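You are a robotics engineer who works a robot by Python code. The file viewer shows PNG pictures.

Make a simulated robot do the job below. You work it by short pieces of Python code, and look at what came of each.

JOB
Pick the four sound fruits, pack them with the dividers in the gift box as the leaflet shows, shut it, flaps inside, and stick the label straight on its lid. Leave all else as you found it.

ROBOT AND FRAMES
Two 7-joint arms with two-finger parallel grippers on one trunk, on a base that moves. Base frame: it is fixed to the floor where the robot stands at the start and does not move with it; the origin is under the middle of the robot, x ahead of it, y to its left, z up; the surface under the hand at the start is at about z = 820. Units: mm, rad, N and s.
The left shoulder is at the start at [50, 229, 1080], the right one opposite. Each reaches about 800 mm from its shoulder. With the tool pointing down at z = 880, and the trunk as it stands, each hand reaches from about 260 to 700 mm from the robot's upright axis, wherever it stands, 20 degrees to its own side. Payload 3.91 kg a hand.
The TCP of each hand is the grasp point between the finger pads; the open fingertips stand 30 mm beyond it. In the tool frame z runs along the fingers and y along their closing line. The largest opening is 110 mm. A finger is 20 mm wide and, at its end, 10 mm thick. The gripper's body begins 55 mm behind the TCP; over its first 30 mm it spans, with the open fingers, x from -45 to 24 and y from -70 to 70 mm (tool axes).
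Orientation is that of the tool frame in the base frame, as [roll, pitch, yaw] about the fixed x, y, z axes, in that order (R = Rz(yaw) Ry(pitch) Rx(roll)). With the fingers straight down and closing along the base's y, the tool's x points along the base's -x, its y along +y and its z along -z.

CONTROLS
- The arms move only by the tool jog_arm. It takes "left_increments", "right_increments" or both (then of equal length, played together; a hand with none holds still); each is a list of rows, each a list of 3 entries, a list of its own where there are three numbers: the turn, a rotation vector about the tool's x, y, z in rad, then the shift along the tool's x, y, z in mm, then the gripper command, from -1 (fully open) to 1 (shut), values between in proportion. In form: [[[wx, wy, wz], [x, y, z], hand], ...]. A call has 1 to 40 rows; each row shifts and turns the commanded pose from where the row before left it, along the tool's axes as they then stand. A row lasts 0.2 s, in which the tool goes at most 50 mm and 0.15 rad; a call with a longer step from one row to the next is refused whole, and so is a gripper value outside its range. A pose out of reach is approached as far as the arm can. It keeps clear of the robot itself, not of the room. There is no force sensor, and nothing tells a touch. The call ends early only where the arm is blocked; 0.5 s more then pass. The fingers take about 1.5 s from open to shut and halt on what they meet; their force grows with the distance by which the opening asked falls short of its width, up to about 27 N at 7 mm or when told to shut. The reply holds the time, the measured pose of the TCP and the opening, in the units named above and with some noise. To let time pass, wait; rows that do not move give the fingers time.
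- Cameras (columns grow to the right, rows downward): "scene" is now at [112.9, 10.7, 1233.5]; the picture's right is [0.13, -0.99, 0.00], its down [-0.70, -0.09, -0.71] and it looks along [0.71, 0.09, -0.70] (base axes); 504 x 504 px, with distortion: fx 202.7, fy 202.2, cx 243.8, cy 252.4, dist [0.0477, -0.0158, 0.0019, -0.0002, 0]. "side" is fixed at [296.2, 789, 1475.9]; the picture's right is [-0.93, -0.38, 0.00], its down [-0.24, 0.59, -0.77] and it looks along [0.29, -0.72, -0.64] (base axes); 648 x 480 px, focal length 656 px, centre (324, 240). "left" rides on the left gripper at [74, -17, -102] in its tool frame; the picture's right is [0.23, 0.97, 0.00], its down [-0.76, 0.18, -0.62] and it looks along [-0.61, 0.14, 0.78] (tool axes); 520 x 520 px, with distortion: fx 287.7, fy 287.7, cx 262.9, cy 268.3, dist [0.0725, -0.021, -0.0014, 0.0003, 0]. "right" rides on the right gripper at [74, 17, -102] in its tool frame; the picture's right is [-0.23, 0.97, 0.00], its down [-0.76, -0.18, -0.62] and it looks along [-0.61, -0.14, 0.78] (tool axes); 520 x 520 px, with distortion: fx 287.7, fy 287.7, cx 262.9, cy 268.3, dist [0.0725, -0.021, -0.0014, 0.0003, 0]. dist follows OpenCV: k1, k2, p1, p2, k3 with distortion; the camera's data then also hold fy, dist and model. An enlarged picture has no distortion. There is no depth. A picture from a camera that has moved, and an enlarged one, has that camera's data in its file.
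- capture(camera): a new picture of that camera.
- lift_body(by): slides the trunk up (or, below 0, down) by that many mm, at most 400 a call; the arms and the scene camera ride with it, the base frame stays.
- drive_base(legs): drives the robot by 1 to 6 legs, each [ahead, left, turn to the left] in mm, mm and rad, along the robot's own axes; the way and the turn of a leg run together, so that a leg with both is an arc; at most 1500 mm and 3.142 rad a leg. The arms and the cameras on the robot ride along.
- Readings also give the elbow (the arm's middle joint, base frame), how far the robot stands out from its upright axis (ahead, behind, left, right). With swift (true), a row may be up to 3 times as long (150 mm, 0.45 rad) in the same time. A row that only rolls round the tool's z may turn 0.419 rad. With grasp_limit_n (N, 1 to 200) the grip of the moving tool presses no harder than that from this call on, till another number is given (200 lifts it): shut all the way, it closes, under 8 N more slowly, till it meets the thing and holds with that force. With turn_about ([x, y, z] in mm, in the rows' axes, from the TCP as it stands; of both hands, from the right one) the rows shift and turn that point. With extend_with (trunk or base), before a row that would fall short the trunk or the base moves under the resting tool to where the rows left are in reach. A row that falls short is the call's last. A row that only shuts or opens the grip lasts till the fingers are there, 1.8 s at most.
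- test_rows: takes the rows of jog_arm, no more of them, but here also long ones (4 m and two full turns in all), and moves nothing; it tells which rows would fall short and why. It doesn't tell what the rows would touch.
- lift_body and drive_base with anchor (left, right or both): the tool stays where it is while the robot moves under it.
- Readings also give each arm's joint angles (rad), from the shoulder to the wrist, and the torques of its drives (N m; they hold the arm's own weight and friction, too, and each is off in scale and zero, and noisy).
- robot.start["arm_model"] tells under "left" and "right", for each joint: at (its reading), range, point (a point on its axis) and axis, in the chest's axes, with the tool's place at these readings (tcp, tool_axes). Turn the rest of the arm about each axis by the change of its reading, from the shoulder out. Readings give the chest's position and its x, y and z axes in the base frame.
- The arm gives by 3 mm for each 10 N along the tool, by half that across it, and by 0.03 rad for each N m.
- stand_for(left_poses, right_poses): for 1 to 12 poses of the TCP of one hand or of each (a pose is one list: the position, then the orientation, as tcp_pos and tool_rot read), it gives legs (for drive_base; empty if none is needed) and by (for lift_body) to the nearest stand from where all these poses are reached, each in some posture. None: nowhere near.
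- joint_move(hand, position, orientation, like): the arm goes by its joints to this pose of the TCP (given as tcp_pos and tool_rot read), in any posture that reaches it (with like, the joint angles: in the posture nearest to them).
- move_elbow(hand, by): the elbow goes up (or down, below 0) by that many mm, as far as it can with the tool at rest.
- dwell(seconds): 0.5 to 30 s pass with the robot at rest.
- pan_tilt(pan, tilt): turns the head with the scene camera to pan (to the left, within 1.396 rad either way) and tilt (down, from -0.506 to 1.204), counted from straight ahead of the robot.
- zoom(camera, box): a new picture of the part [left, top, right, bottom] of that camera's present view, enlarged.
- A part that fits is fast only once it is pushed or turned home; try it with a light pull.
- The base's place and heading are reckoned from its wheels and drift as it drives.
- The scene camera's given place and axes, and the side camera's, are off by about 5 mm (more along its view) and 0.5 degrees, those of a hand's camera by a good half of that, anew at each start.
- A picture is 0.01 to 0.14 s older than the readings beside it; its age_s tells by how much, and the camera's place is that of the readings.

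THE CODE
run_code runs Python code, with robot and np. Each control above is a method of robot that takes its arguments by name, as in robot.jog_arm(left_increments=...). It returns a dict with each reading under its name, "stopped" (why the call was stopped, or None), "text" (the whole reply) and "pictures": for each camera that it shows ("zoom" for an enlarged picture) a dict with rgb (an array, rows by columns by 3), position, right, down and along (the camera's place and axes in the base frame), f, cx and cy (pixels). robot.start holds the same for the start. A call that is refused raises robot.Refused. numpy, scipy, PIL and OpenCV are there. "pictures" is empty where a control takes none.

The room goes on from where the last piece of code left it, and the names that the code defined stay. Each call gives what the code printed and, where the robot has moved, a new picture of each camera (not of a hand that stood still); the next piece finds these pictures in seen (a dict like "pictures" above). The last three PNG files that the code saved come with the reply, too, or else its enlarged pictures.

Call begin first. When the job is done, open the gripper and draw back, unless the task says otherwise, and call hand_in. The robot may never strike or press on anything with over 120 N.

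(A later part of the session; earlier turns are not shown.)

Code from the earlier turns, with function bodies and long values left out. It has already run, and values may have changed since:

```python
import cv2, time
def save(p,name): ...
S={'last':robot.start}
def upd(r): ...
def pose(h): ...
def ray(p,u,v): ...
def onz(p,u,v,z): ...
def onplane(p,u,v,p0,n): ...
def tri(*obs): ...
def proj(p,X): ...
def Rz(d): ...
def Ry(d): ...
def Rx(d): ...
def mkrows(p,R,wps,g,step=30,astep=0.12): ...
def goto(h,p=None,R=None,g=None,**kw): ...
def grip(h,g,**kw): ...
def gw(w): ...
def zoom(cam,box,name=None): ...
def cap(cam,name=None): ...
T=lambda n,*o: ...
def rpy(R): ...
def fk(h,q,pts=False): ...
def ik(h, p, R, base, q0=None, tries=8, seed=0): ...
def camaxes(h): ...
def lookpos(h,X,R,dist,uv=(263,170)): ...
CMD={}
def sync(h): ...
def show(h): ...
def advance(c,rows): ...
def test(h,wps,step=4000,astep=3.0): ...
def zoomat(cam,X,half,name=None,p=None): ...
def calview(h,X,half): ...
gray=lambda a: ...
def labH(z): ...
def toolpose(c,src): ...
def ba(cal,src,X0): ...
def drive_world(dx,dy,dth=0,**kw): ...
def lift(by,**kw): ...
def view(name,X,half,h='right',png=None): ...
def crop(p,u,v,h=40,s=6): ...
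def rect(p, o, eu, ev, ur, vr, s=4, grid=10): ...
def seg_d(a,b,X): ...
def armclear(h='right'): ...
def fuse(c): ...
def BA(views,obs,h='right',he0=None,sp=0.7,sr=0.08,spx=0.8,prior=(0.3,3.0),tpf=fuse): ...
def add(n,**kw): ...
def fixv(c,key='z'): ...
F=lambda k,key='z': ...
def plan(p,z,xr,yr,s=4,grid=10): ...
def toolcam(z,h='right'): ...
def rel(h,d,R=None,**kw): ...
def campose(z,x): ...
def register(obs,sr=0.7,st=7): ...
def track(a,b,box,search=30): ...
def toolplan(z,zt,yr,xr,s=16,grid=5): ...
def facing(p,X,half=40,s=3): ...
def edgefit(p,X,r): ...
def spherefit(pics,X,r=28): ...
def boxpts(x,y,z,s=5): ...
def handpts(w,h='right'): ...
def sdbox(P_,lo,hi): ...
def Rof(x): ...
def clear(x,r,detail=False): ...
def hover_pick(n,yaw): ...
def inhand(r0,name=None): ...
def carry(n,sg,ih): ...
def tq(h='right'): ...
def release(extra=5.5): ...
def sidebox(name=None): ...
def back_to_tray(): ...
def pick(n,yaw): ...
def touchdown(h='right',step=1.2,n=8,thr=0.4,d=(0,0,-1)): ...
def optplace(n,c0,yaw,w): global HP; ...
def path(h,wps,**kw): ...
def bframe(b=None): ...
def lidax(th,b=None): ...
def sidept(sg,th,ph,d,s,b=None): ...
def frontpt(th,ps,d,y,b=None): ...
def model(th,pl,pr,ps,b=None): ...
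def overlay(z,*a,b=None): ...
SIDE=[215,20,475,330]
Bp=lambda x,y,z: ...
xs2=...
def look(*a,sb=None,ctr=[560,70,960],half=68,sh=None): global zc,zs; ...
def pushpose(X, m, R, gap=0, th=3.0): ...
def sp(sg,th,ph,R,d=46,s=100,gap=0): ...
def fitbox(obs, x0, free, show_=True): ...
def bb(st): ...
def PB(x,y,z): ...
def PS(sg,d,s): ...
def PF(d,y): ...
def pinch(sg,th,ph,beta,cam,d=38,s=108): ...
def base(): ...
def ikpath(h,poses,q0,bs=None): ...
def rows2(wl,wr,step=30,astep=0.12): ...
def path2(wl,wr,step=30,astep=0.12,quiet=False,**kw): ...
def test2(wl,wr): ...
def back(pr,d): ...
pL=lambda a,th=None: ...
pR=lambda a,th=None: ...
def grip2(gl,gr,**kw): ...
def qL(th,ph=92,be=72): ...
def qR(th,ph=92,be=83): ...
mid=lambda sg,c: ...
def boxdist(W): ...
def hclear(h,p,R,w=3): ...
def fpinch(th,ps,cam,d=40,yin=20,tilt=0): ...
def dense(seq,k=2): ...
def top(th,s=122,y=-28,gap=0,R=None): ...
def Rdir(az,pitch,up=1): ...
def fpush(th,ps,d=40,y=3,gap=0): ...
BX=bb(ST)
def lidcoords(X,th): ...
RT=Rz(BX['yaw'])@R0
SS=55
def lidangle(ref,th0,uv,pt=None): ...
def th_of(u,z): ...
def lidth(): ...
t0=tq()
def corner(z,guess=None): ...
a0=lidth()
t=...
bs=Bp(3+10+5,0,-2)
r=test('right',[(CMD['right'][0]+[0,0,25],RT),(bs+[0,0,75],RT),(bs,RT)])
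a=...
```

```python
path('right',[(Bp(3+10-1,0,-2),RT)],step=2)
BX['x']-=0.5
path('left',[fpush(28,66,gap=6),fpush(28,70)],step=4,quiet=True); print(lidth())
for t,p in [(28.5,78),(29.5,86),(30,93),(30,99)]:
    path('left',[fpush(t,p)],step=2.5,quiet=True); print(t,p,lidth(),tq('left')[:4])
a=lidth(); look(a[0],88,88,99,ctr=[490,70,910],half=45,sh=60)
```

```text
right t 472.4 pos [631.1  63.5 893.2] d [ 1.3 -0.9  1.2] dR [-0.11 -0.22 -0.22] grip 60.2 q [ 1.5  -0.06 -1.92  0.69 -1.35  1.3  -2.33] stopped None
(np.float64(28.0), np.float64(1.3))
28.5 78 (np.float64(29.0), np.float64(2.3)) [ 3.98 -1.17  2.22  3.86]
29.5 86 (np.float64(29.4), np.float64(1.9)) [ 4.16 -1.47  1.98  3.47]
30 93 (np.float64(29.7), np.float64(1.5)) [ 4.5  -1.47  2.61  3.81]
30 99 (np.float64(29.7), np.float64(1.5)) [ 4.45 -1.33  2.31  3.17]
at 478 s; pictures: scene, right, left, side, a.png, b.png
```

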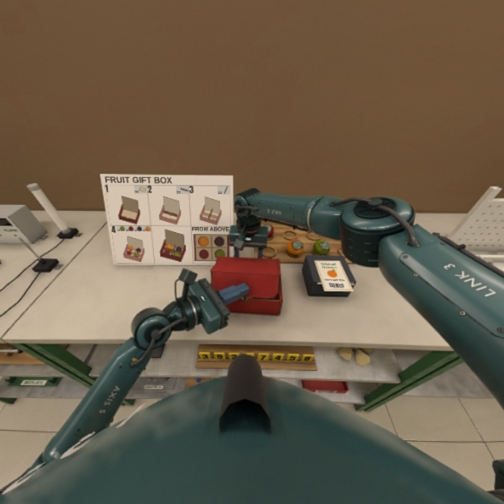

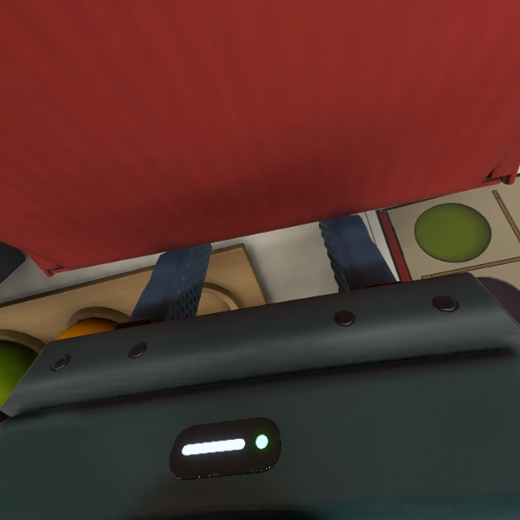

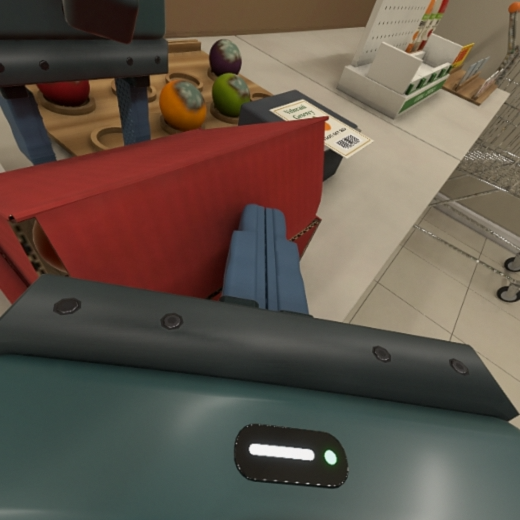

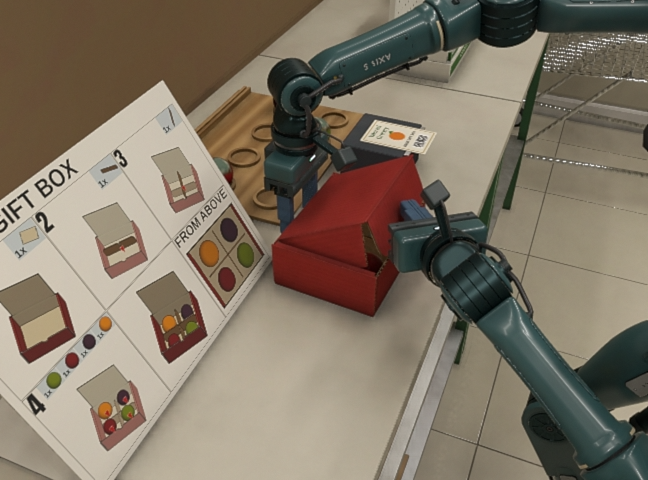

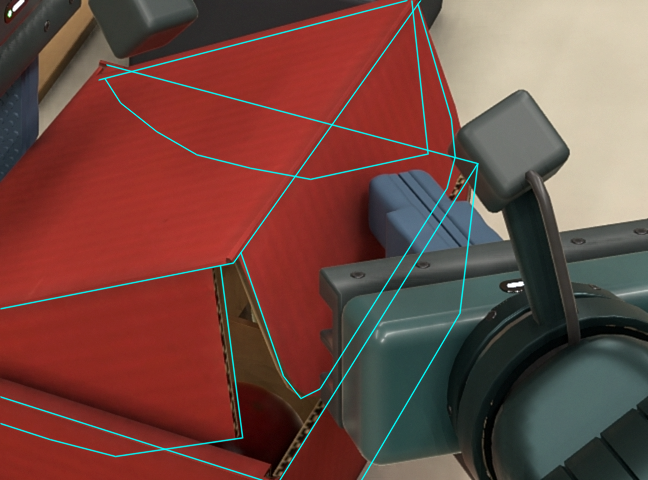

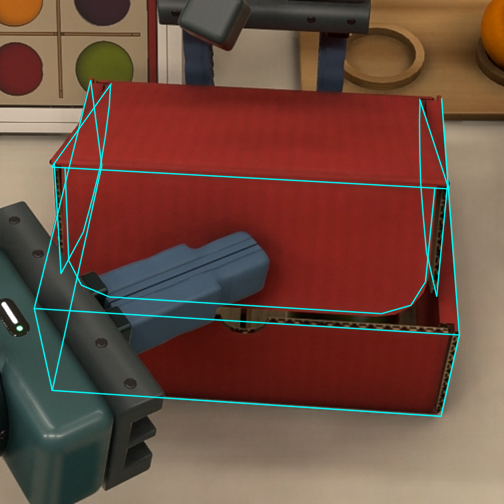

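```python
for t,p in [(30,104),(29.5,108),(28,108),(26.5,108)]:
    path('left',[fpush(t,p)],step=2,quiet=True); print(t,p,lidth(),tq('left')[:4])
a=lidth(); look(ctr=[475,40,900],half=42,sh=45); save(zoom('left',[230,170,350,290]),'c.png')
```

```text
30 104 (np.float64(29.4), np.float64(1.9)) [ 4.11 -0.62  2.4   3.34]
29.5 108 (np.float64(27.7), np.float64(1.7)) [ 4.1  -0.47  2.62  3.04]
28 108 (np.float64(26.1), np.float64(2.2)) [ 3.51 -1.57  2.38  3.61]
26.5 108 (np.float64(24.5), np.float64(2.7)) [ 3.69 -0.19  2.67  3.19]
at 481 s; pictures: scene, left, side, a.png, b.png, c.png
```

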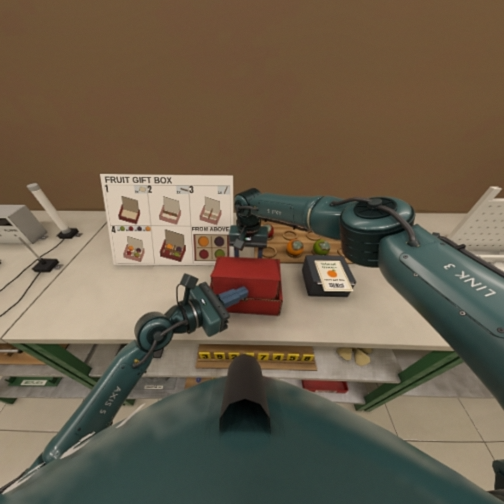

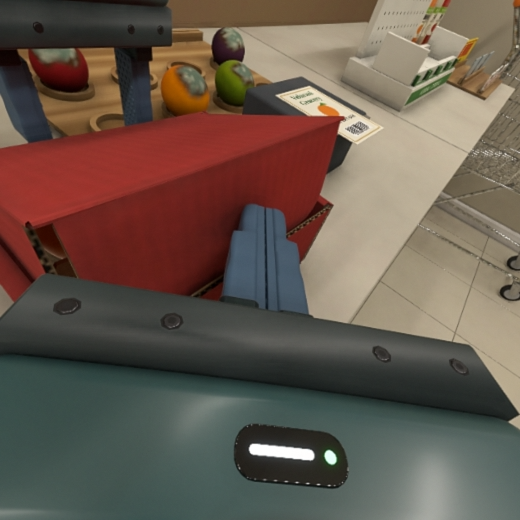

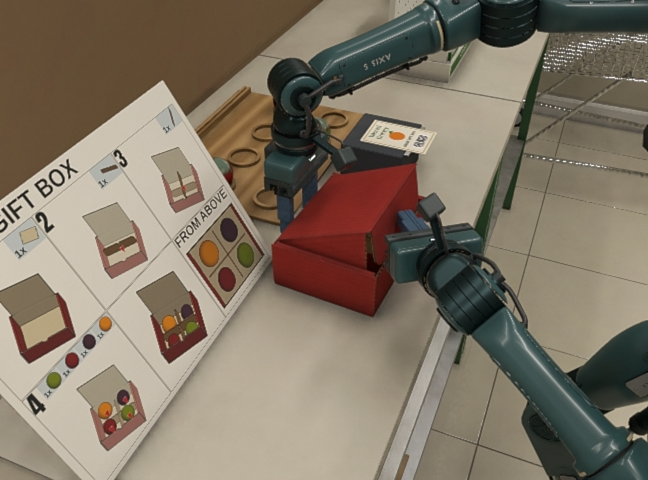

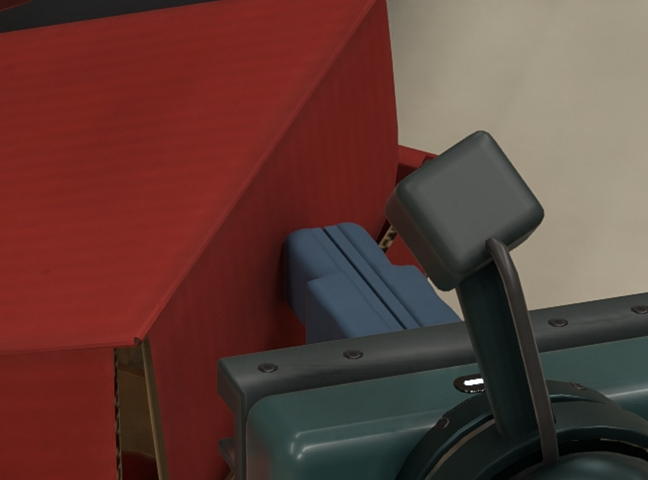

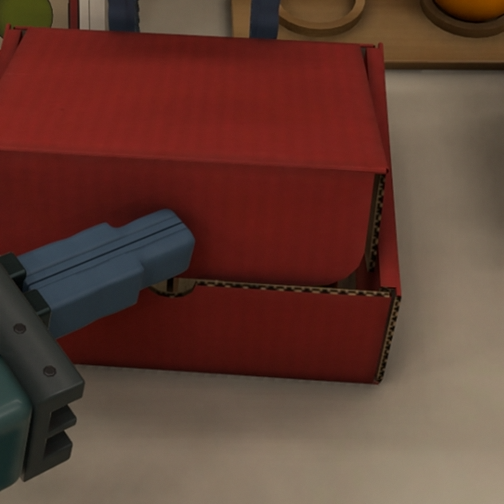

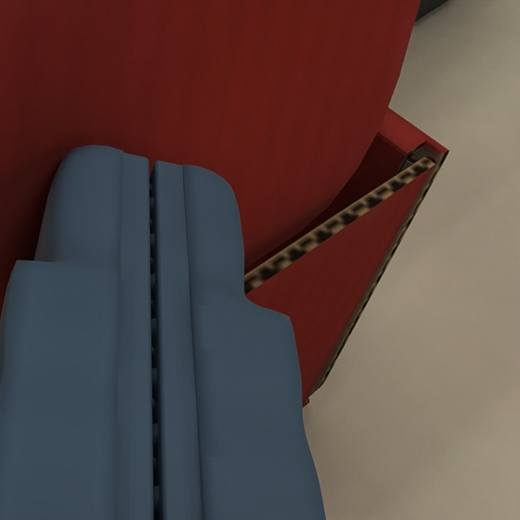

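```python
print(pose('left')); print(pose('right')); print(BX)
for th,ps in ((26.5,108),(25,107),(24,106),(23,105),(22,104),(21,103)):
    r=fpush(th,ps); print(th,ps,np.round(r[0],1))
look()
```

```text
(array([450.5,  96.8, 930. ]), array([[ 0.124, -0.816,  0.564],
       [-0.168, -0.577, -0.799],
       [ 0.978,  0.004, -0.209]]))
(array([631. ,  63.5, 893.3]), array([[-0.997,  0.075,  0.002],
       [ 0.075,  0.997, -0.002],
       [-0.002, -0.002, -1.   ]]))
{'x': np.float64(617.3461466998037), 'y': np.float64(65.20066898913103), 'z': 894.0, 'yaw': np.float64(-4.056061340192967)}
26.5 108 [451.1  96.7 928.4]
25 107 [449.7  96.9 924.4]
24 106 [448.6  97.  922. ]
23 105 [447.6  97.  919.6]
22 104 [446.6  97.1 917.2]
21 103 [445.7  97.2 914.8]
at 481 s; pictures: a.png, b.png
```

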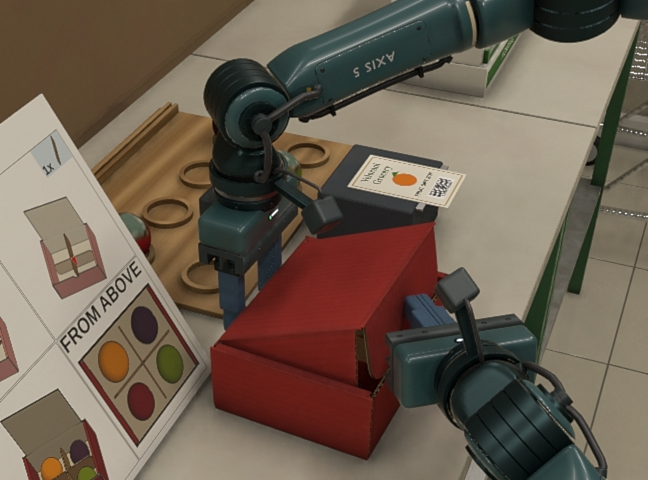

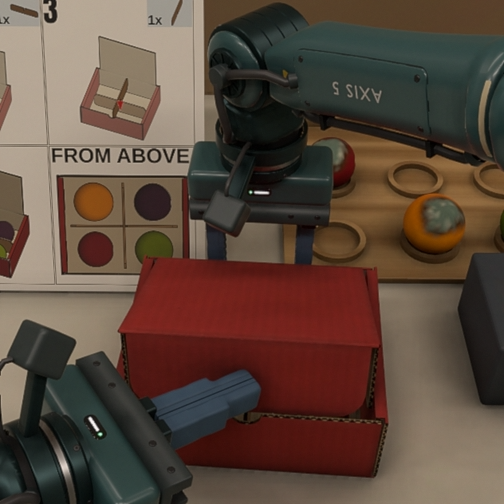

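```python
for th,ps in ((26.5,108),(25,107),(24,106),(23,105),(22,104),(21,103)):
    r=fpush(th,ps); print(th,ps,hclear('left',*r))
path('left',[fpush(25,107),fpush(24,106)],step=2)
print(lidth())
look()
cap('left','c.png')
```

```text
26.5 108 {'box': np.float64(19.4), 'table': np.float64(75.9), 'disp': np.float64(186.4)}
25 107 {'box': np.float64(15.3), 'table': np.float64(71.8), 'disp': np.float64(186.0)}
24 106 {'box': np.float64(13.0), 'table': np.float64(69.5), 'disp': np.float64(185.9)}
23 105 {'box': np.float64(10.6), 'table': np.float64(67.1), 'disp': np.float64(185.8)}
22 104 {'box': np.float64(8.2), 'table': np.float64(64.7), 'disp': np.float64(185.7)}
21 103 {'box': np.float64(5.8), 'table': np.float64(62.3), 'disp': np.float64(185.6)}
left t 482.7 pos [449.4  98.  922.9] d [0.8 1.  0.9] dR [0.01 0.31 0.05] grip 0.3 q [-0.08  0.32 -0.42  2.09 -2.16  0.66 -0.69] stopped None
(np.float64(21.0), np.float64(2.4))
at 483 s; pictures: scene, left, side, a.png, b.png, c.png
```

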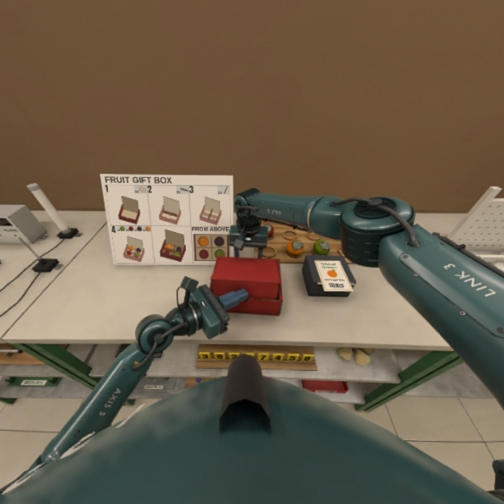

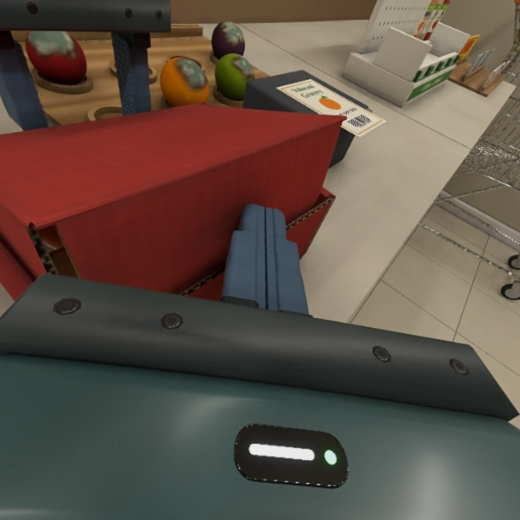

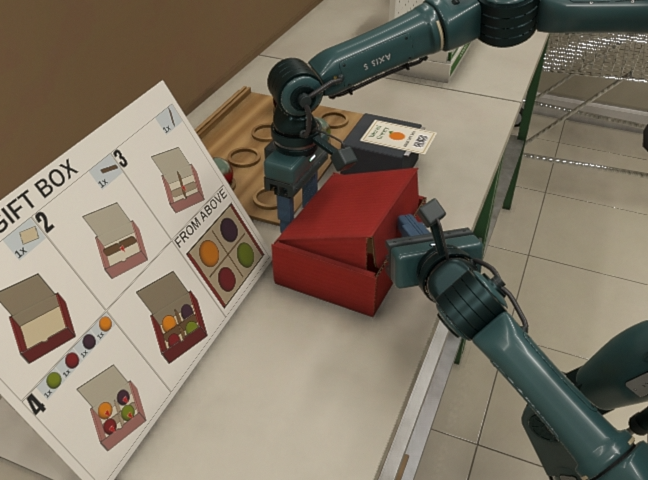

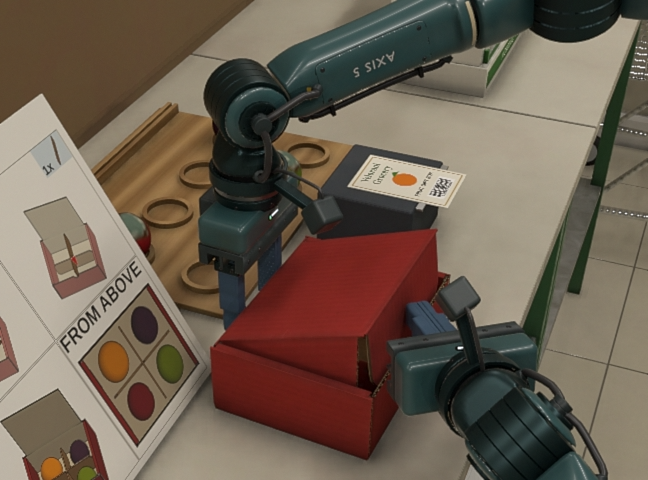

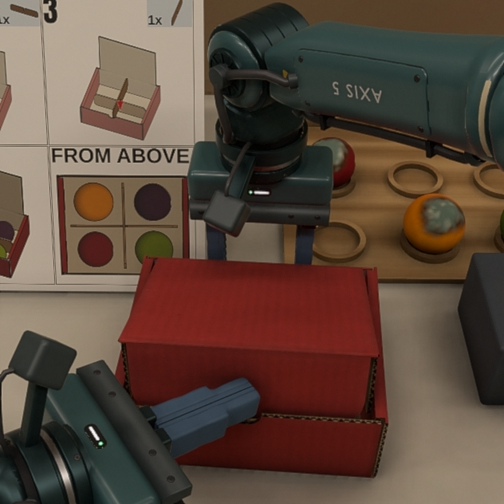

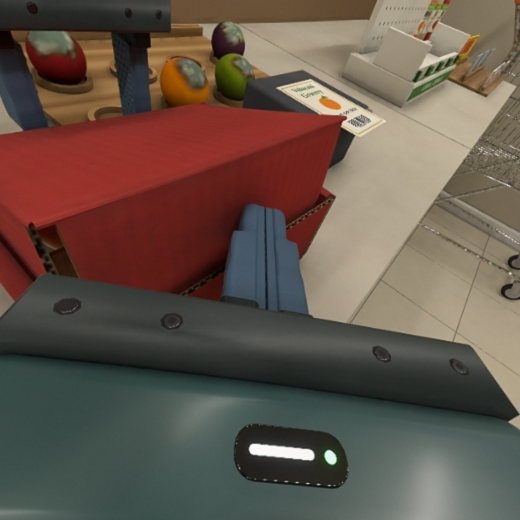

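```python
path('left',[fpush(23,105),fpush(22,104),fpush(21.5,103.5)],step=2)
print(lidth())
look()
```

```text
left t 483.9 pos [446.9  97.9 916.8] d [0.8 0.8 0.8] dR [0.06 0.34 0.39] grip 0.3 q [-0.09  0.32 -0.42  2.09 -2.15  0.65 -0.7 ] stopped None
(np.float64(19.7), np.float64(2.3))
at 484 s; pictures: scene, left, side, a.png, b.png
```

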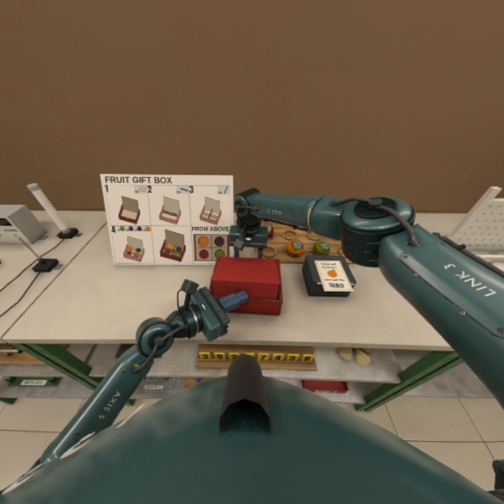

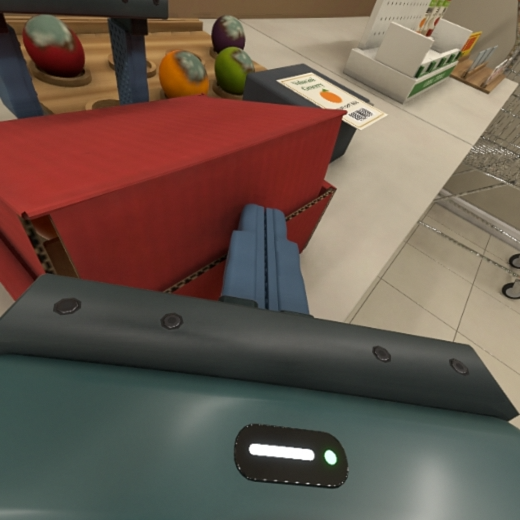

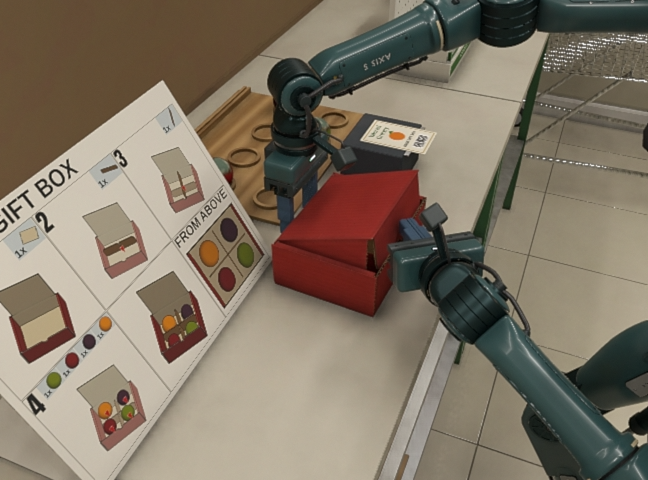

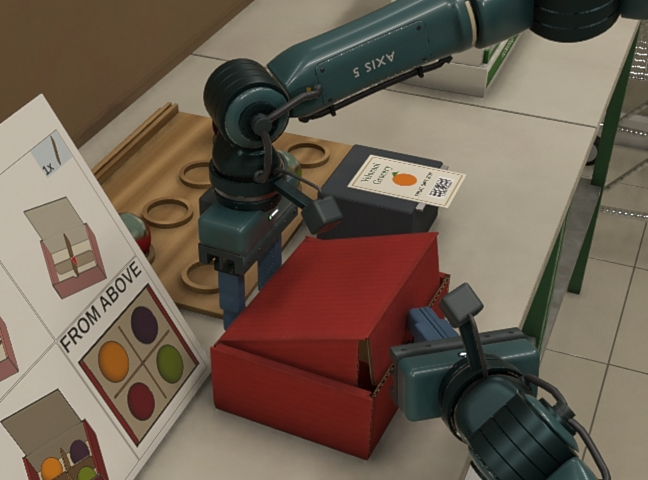

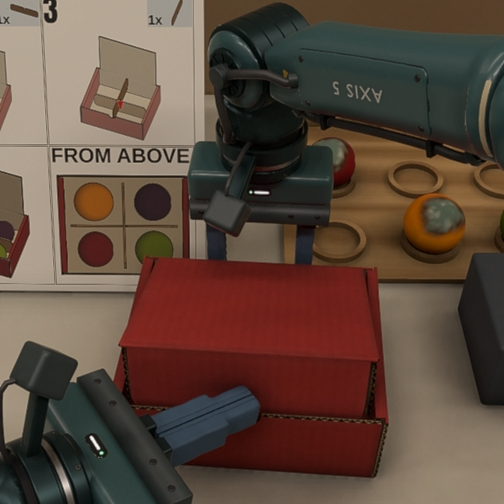

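```python
rel('left',[-3,0,0],step=1.5); print(lidth())
rel('left',[-4,0,0],step=2); print(lidth())
robot.dwell(seconds=1); print(lidth())
look()
```

```text
left t 484.5 pos [444.6  97.2 916.8] d [1.5 0.1 0.8] dR [0.07 0.33 0.39] grip 0.3 q [-0.1   0.32 -0.42  2.09 -2.16  0.65 -0.7 ] stopped None
(np.float64(19.7), np.float64(2.3))
left t 485.3 pos [439.9  98.3 916.7] d [0.8 1.2 0.7] dR [0.05 0.26 0.5 ] grip 0.3 q [-0.11  0.33 -0.42  2.1  -2.16  0.64 -0.7 ] stopped None
(np.float64(19.7), np.float64(2.3))
(np.float64(19.7), np.float64(2.3))
at 486 s; pictures: scene, left, side, a.png, b.png
```

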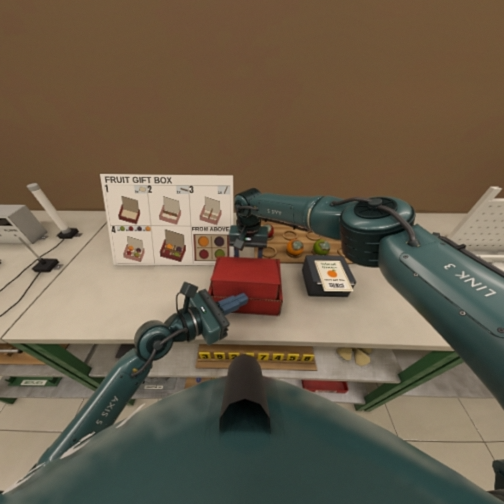

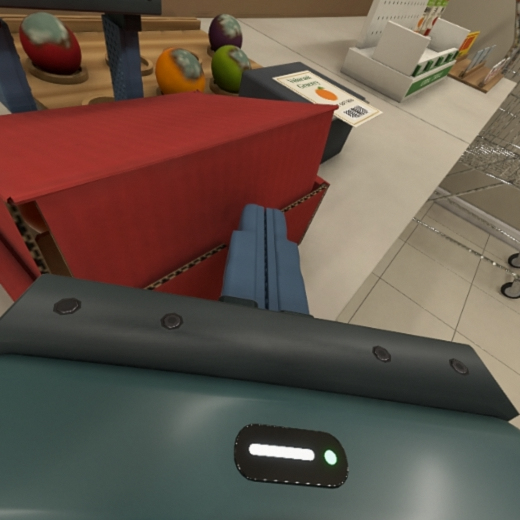

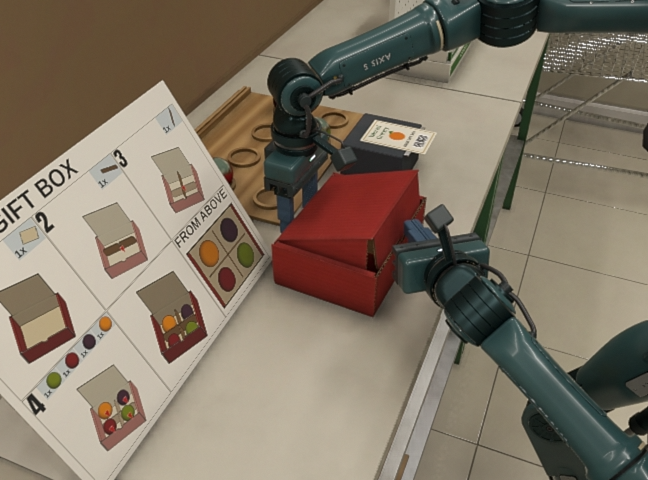

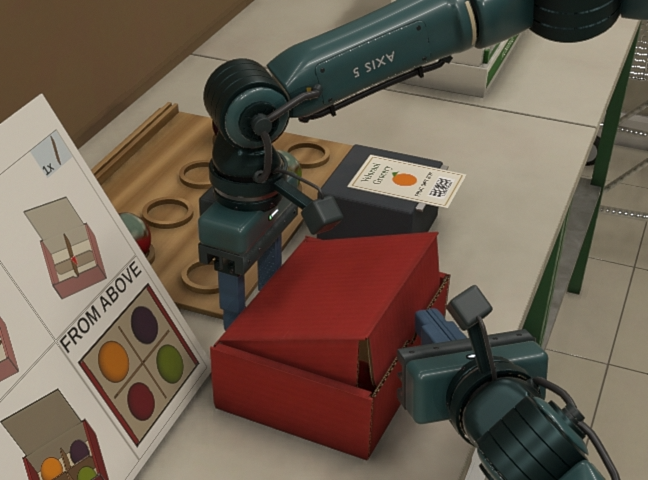

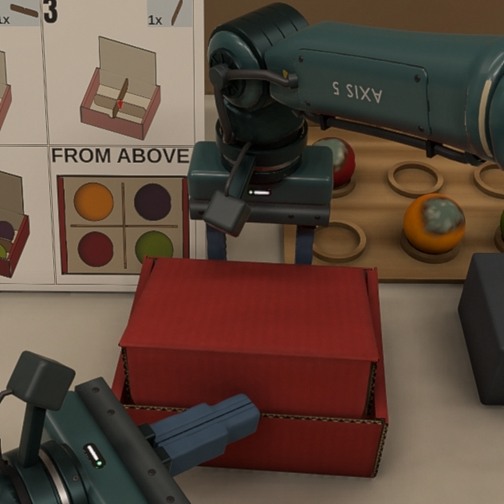

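```python
p,R=CMD['left']
w=[(p+[-20,10,5],R),(p+[-30,130,25],R)]
print(test('left',w,step=15)['text'][:200])
path('left',w,step=15)
p,R=CMD['right']
path('right',[(p+[3,0,0],R),(p+[3,0,115],R)],step=15)
grip('right',1)
print(lidth())
print(top(20,122,0), top(0,122,0))
look()
```

```text
every row is in reach
every row is in reach
left t 489.0 pos [408.7 226.4 942.3] d [-0.4 -0.7  1.3] dR [0.13 0.35 0.21] grip 0.3 q [-0.35  0.7  -0.08  2.24 -1.57  0.61 -0.98] stopped None
right t 491.4 pos [ 632.8   65.7 1007.1] d [-0.   1.3  0.1] dR [-0.1  -0.11 -0.22] grip 60.2 q [ 1.7  -0.02 -1.87  0.78 -1.27  1.45 -2.3 ] stopped None
right t 493.9 pos [ 632.7   65.6 1007. ] d [-0.1  1.2  0. ] dR [-0.1  -0.11 -0.33] grip 0.0 q [ 1.7  -0.02 -1.87  0.78 -1.27  1.45 -2.3 ] stopped None
(np.float64(19.7), np.float64(2.3))
(array([512.734,  72.619, 968.639]), array([[-0.997,  0.071,  0.   ],
       [ 0.071,  0.997,  0.   ],
       [ 0.   ,  0.   , -1.   ]])) (array([495.652,  73.83 , 927.   ]), array([[-0.997,  0.071,  0.   ],
       [ 0.071,  0.997,  0.   ],
       [ 0.   ,  0.   , -1.   ]]))
at 494 s; pictures: scene, right, left, side, a.png, b.png
```

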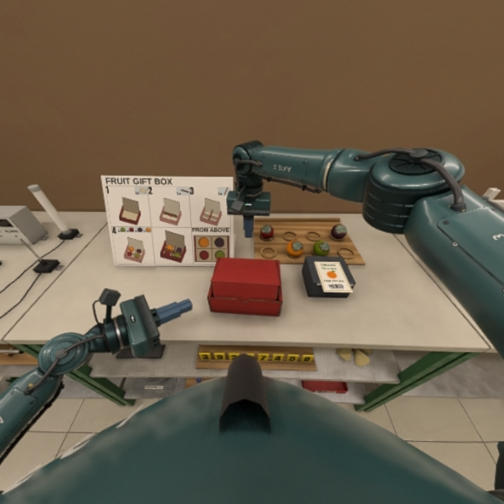

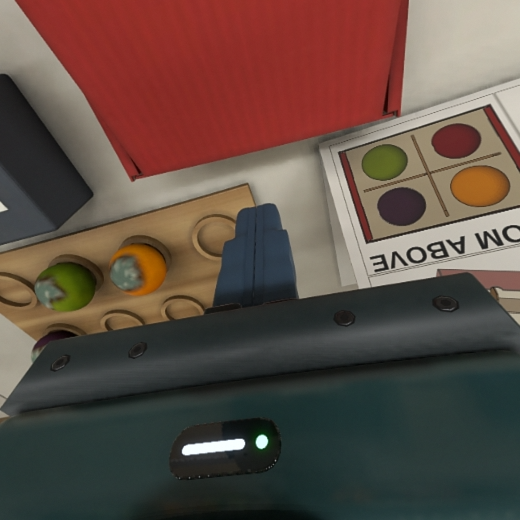

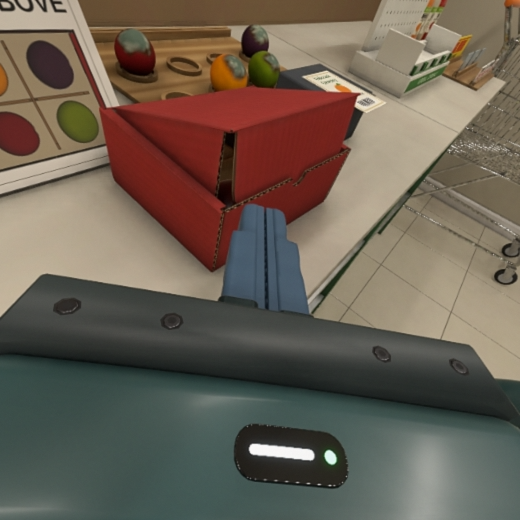

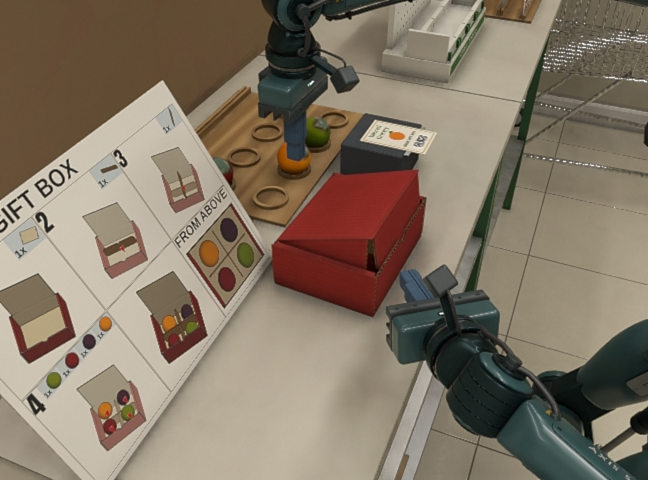

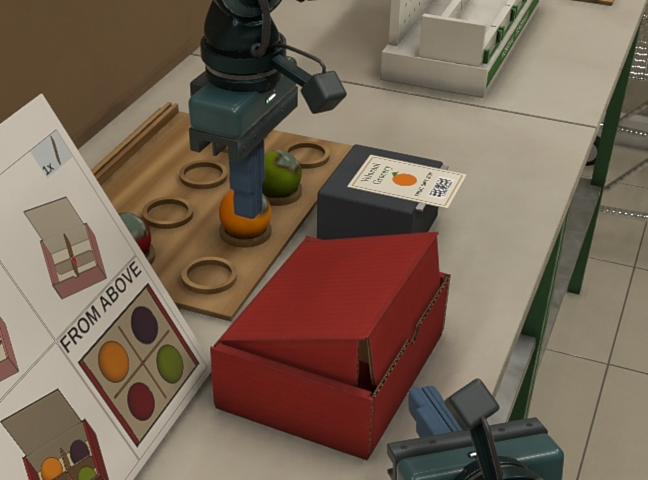

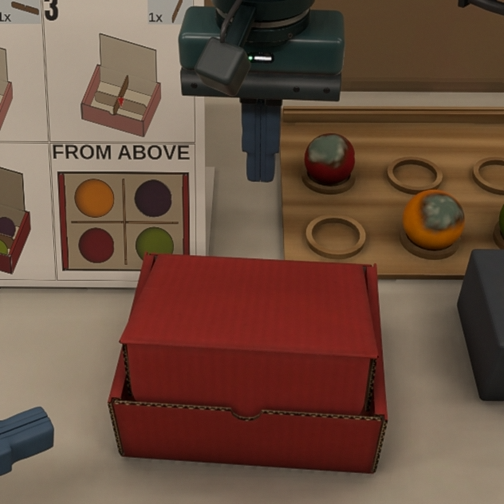

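```python
a=top(20,125,0,gap=8)
w=[(np.array([a[0][0],a[0][1],1007.]),RT),a]
print(test('right',w,step=15)['text'][:100])
path('right',w,step=15)
t0=tq('right')
for th in (18,15,12,9):
    path('right',[top(th,125,0)],step=2.5); print(th,(tq('right')-t0)[:4].round(2))
look(ctr=[545,70,900],half=60)
```

```text
every row is in reach
every row is in reach
right t 496.5 pos [512.8  71.9 978.1] d [ 0.1 -0.7  0.9] dR [-0.1  -0.11 -0.33] grip 0.0 q [ 1.78  0.19 -1.92  1.49 -1.33  1.29 -1.83] stopped None
right t 497.8 pos [507.8  73.2 967.5] d [-0.5  0.3  1.9] dR [-0.11 -0.22 -0.33] grip 0.0 q [ 1.77  0.19 -1.93  1.51 -1.35  1.27 -1.81] stopped None
18 [-1.47 -0.64 -0.23  1.21]
right t 498.7 pos [505.2  73.1 960.9] d [-0.7 -0.   1.5] dR [ 0.02 -0.23 -0.22] grip 0.0 q [ 1.76  0.19 -1.94  1.52 -1.36  1.25 -1.8 ] stopped None
15 [-1.28 -0.58 -0.61  1.1 ]
right t 499.6 pos [504.9  73.8 954.3] d [1.2 0.5 1.1] dR [-0.11 -0.22 -0.33] grip 0.0 q [ 1.75  0.19 -1.95  1.52 -1.37  1.24 -1.79] stopped None
12 [-1.13 -0.39 -0.54  1.05]
right t 500.5 pos [502.3  75.4 947.4] d [1.  2.  0.5] dR [-0.11 -0.22 -0.33] grip 0.0 q [ 1.74  0.18 -1.95  1.53 -1.38  1.23 -1.78] stopped None
9 [-1.12 -0.37 -0.42  0.95]
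at 501 s; pictures: scene, right, side, a.png, b.png
```

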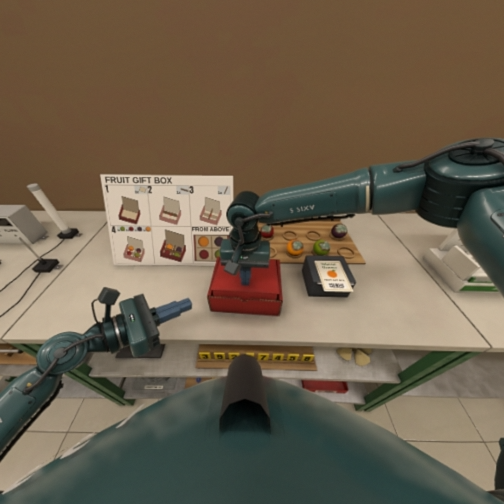

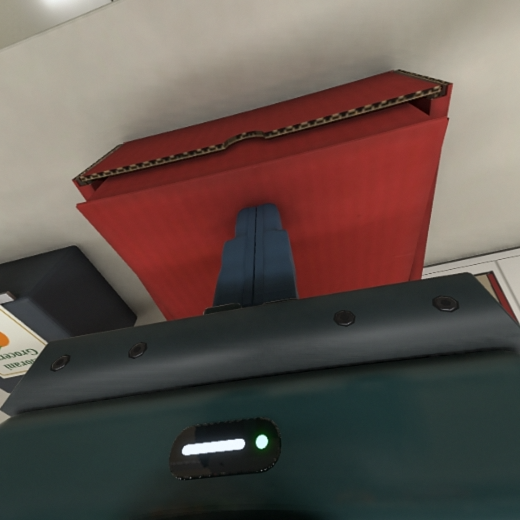

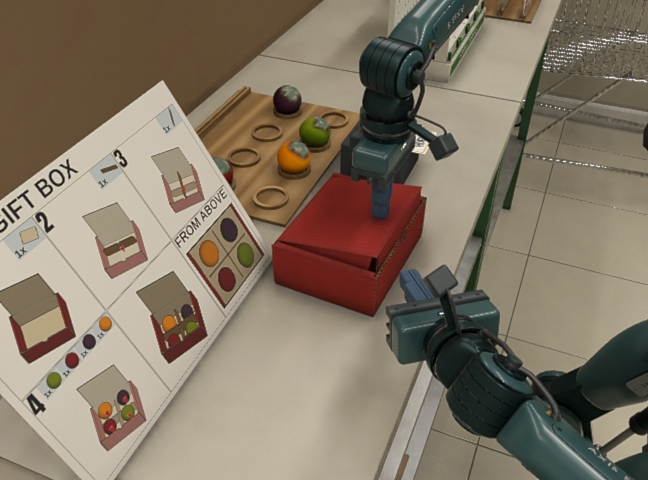

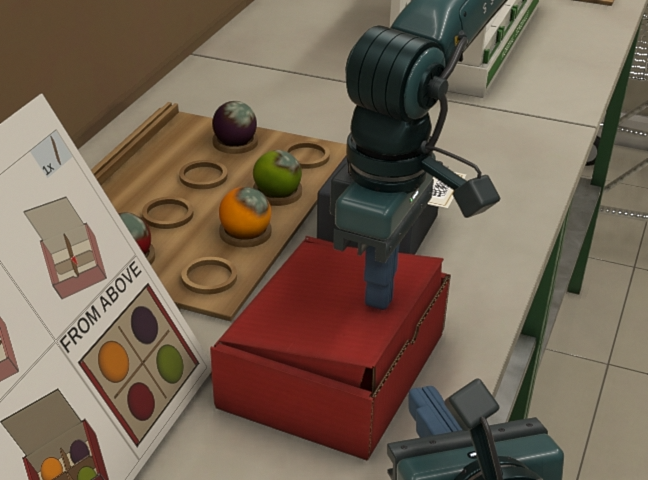

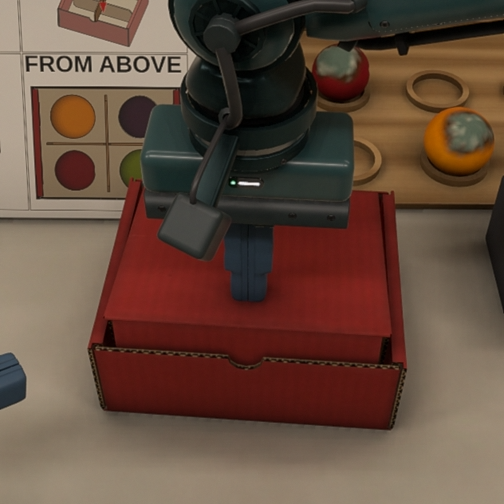

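```python
t0=tq('right')
for th in (7,5,3.5,2,1,0):
    path('right',[top(th,125,0)],step=2); dt=(tq('right')-t0); print(th,dt[:4].round(2))
    if -(dt[0]+dt[2])/2>1.8: break
look(ctr=[545,70,900],half=60)
```

```text
right t 501.5 pos [500.1  74.3 942.7] d [0.5 0.8 0.1] dR [-0.11 -0.22 -0.33] grip 0.0 q [ 1.73  0.18 -1.96  1.53 -1.39  1.23 -1.78] stopped None
7 [-0.27 -0.16 -0.03  0.27]
right t 502.5 pos [496.8  74.8 938.2] d [-0.9  1.1 -0.1] dR [-0.11 -0.22 -0.22] grip 0.0 q [ 1.73  0.18 -1.98  1.54 -1.39  1.2  -1.77] stopped None
5 [0.31 0.69 0.02 0.3 ]
right t 503.1 pos [494.7  75.2 934.3] d [-1.5  1.4 -0.7] dR [-0.1  -0.11 -0.33] grip 0.0 q [ 1.72  0.18 -1.98  1.54 -1.4   1.2  -1.76] stopped None
3.5 [ 0.24 -0.21  0.19 -0.47]
right t 503.9 pos [494.8  75.3 932.4] d [0.1 1.4 0.8] dR [-0.1  -0.11 -0.22] grip 0.0 q [ 1.72  0.18 -1.98  1.54 -1.4   1.19 -1.76] stopped None
2 [-0.09 -0.01  0.   -0.46]
right t 504.6 pos [494.   75.3 931.3] d [0.3 1.3 2. ] dR [-0.11 -0.22 -0.33] grip 0.0 q [ 1.72  0.18 -1.99  1.54 -1.41  1.19 -1.76] stopped None
1 [-0.24  0.1  -0.12  0.11]
right t 505.2 pos [492.2  75.8 927.2] d [-0.5  1.8  0.2] dR [-0.11 -0.22 -0.33] grip 0.0 q [ 1.71  0.18 -1.99  1.55 -1.41  1.18 -1.75] stopped None
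0 [-0.2  -0.16 -0.01  0.07]
at 505 s; pictures: scene, right, side, a.png, b.png
```

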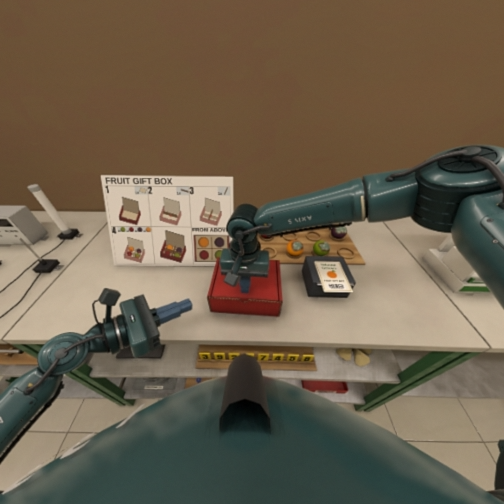

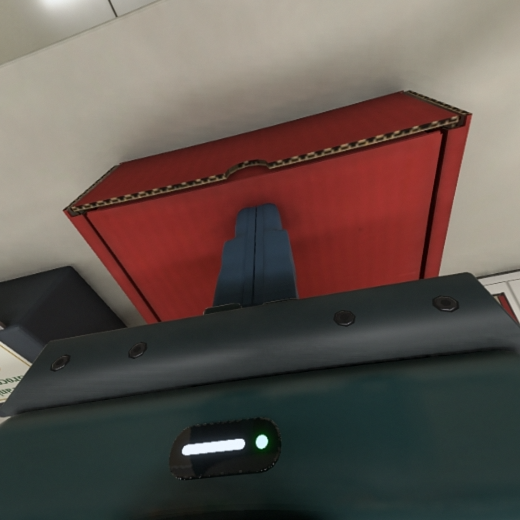

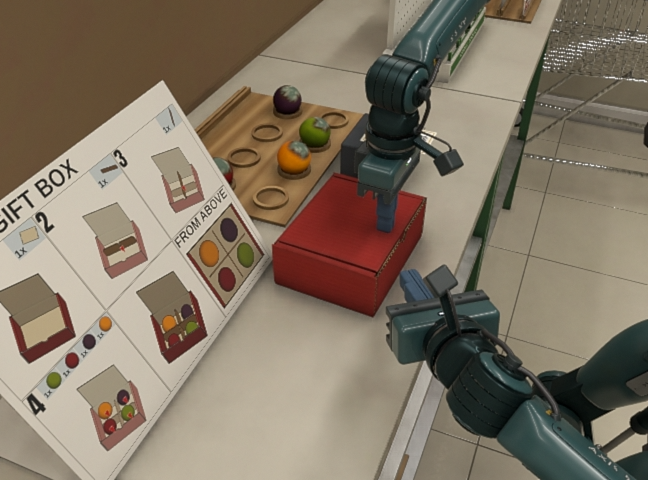

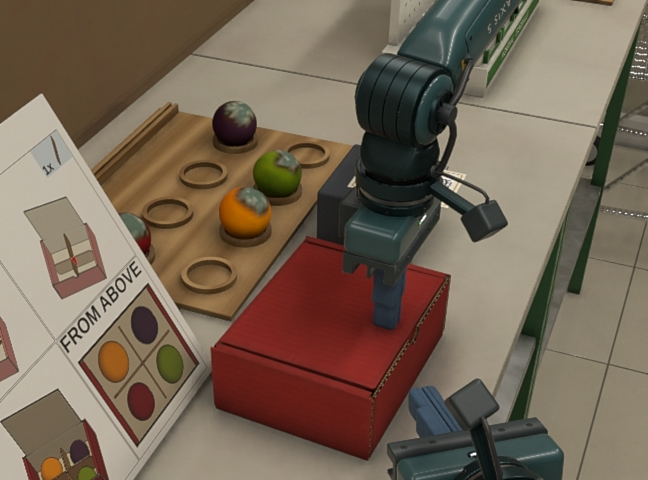

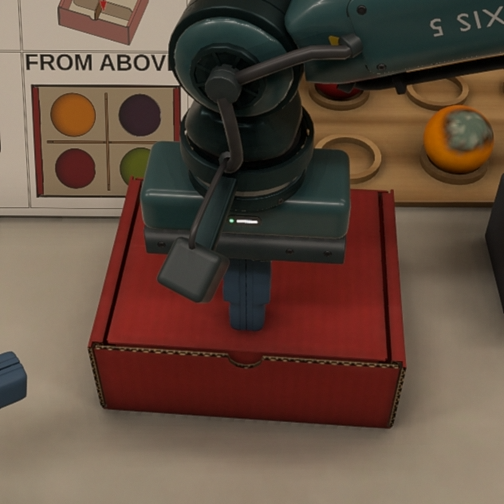

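```python
t0=tq('right')
for i in range(6):
    r=rel('right',[0,0,-1.2],quiet=True); dt=tq('right')-t0
    print(CMD['right'][0].round(1),r['right_tcp_pos'],dt[:5].round(2))
    if -(dt[0]+dt[2])/2>1.5: break
look(ctr=[545,70,890],half=50,sh=60)
```

```text
[492.7  74.  925.8] [492.1, 75.8, 926.7] [ 0.04  0.15 -0.22 -0.47 -0.2 ]
[492.7  74.  924.6] [492.9, 75.9, 925.9] [ 0.14  0.31 -0.14 -0.23 -0.27]
[492.7  74.  923.4] [491.6, 76.4, 923.6] [ 0.12 -0.1   0.15 -0.46 -0.17]
[492.7  74.  922.2] [491.6, 76.7, 923.5] [-0.22  0.88  0.03  0.05 -0.26]
[492.7  74.  921. ] [493.0, 75.3, 921.5] [-0.33  0.03 -0.41 -0.33 -0.2 ]
[492.7  74.  919.8] [493.0, 75.3, 921.5] [-1.34 -0.17 -0.94 -0.61 -0.31]
at 508 s; pictures: scene, right, side, a.png, b.png
```

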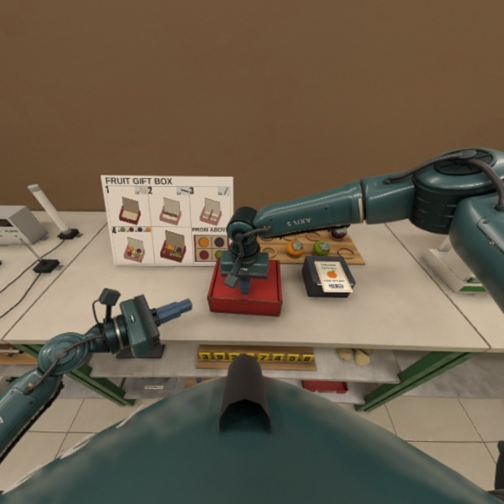

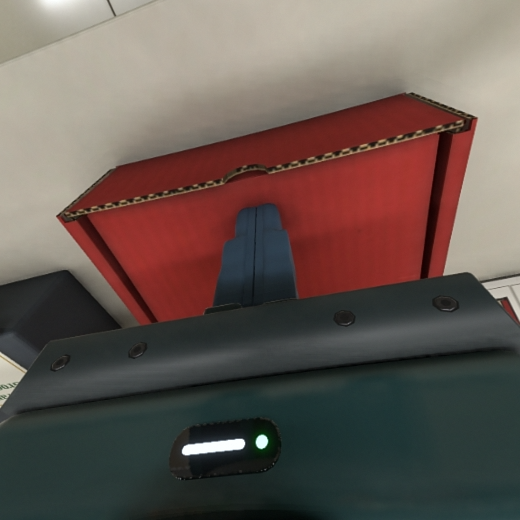

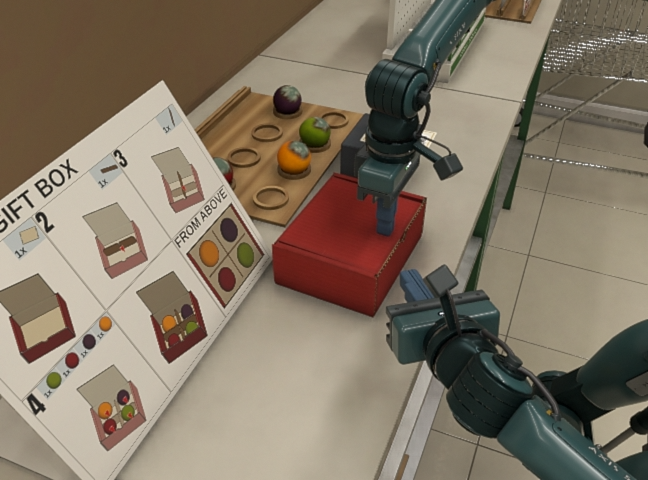

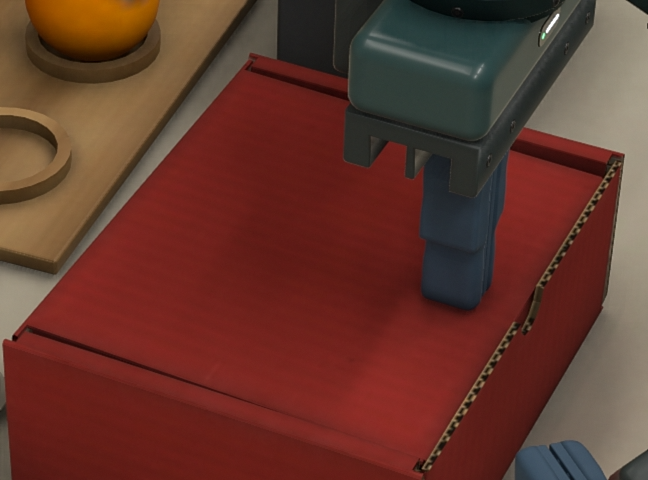

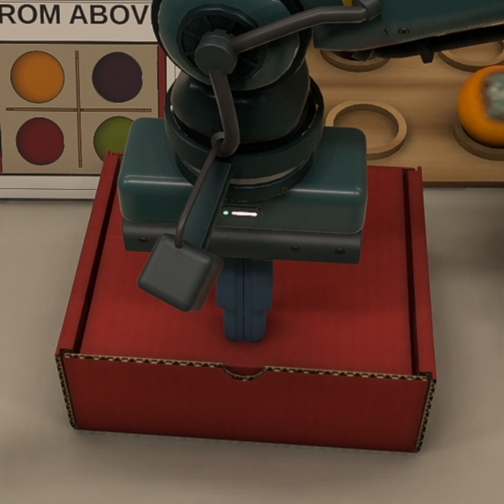

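```python
rel('right',[0,0,10],step=3)
rel('right',[0,0,100],step=25)
robot.dwell(seconds=2)
look(ctr=[545,70,890],half=45,sh=70)
```

```text
right t 508.9 pos [492.5  76.1 930. ] d [-0.2  2.1  0.2] dR [ 0.03 -0.12 -0.22] grip 0.0 q [ 1.72  0.18 -1.98  1.55 -1.41  1.19 -1.75] stopped None
right t 510.2 pos [ 490.6   76.2 1031.1] d [-2.1  2.2  1.3] dR [ 0.01 -0.35 -0.22] grip 0.0 q [ 1.89  0.22 -1.87  1.58 -1.26  1.34 -1.78] stopped None
at 512 s; pictures: scene, right, side, a.png, b.png
```

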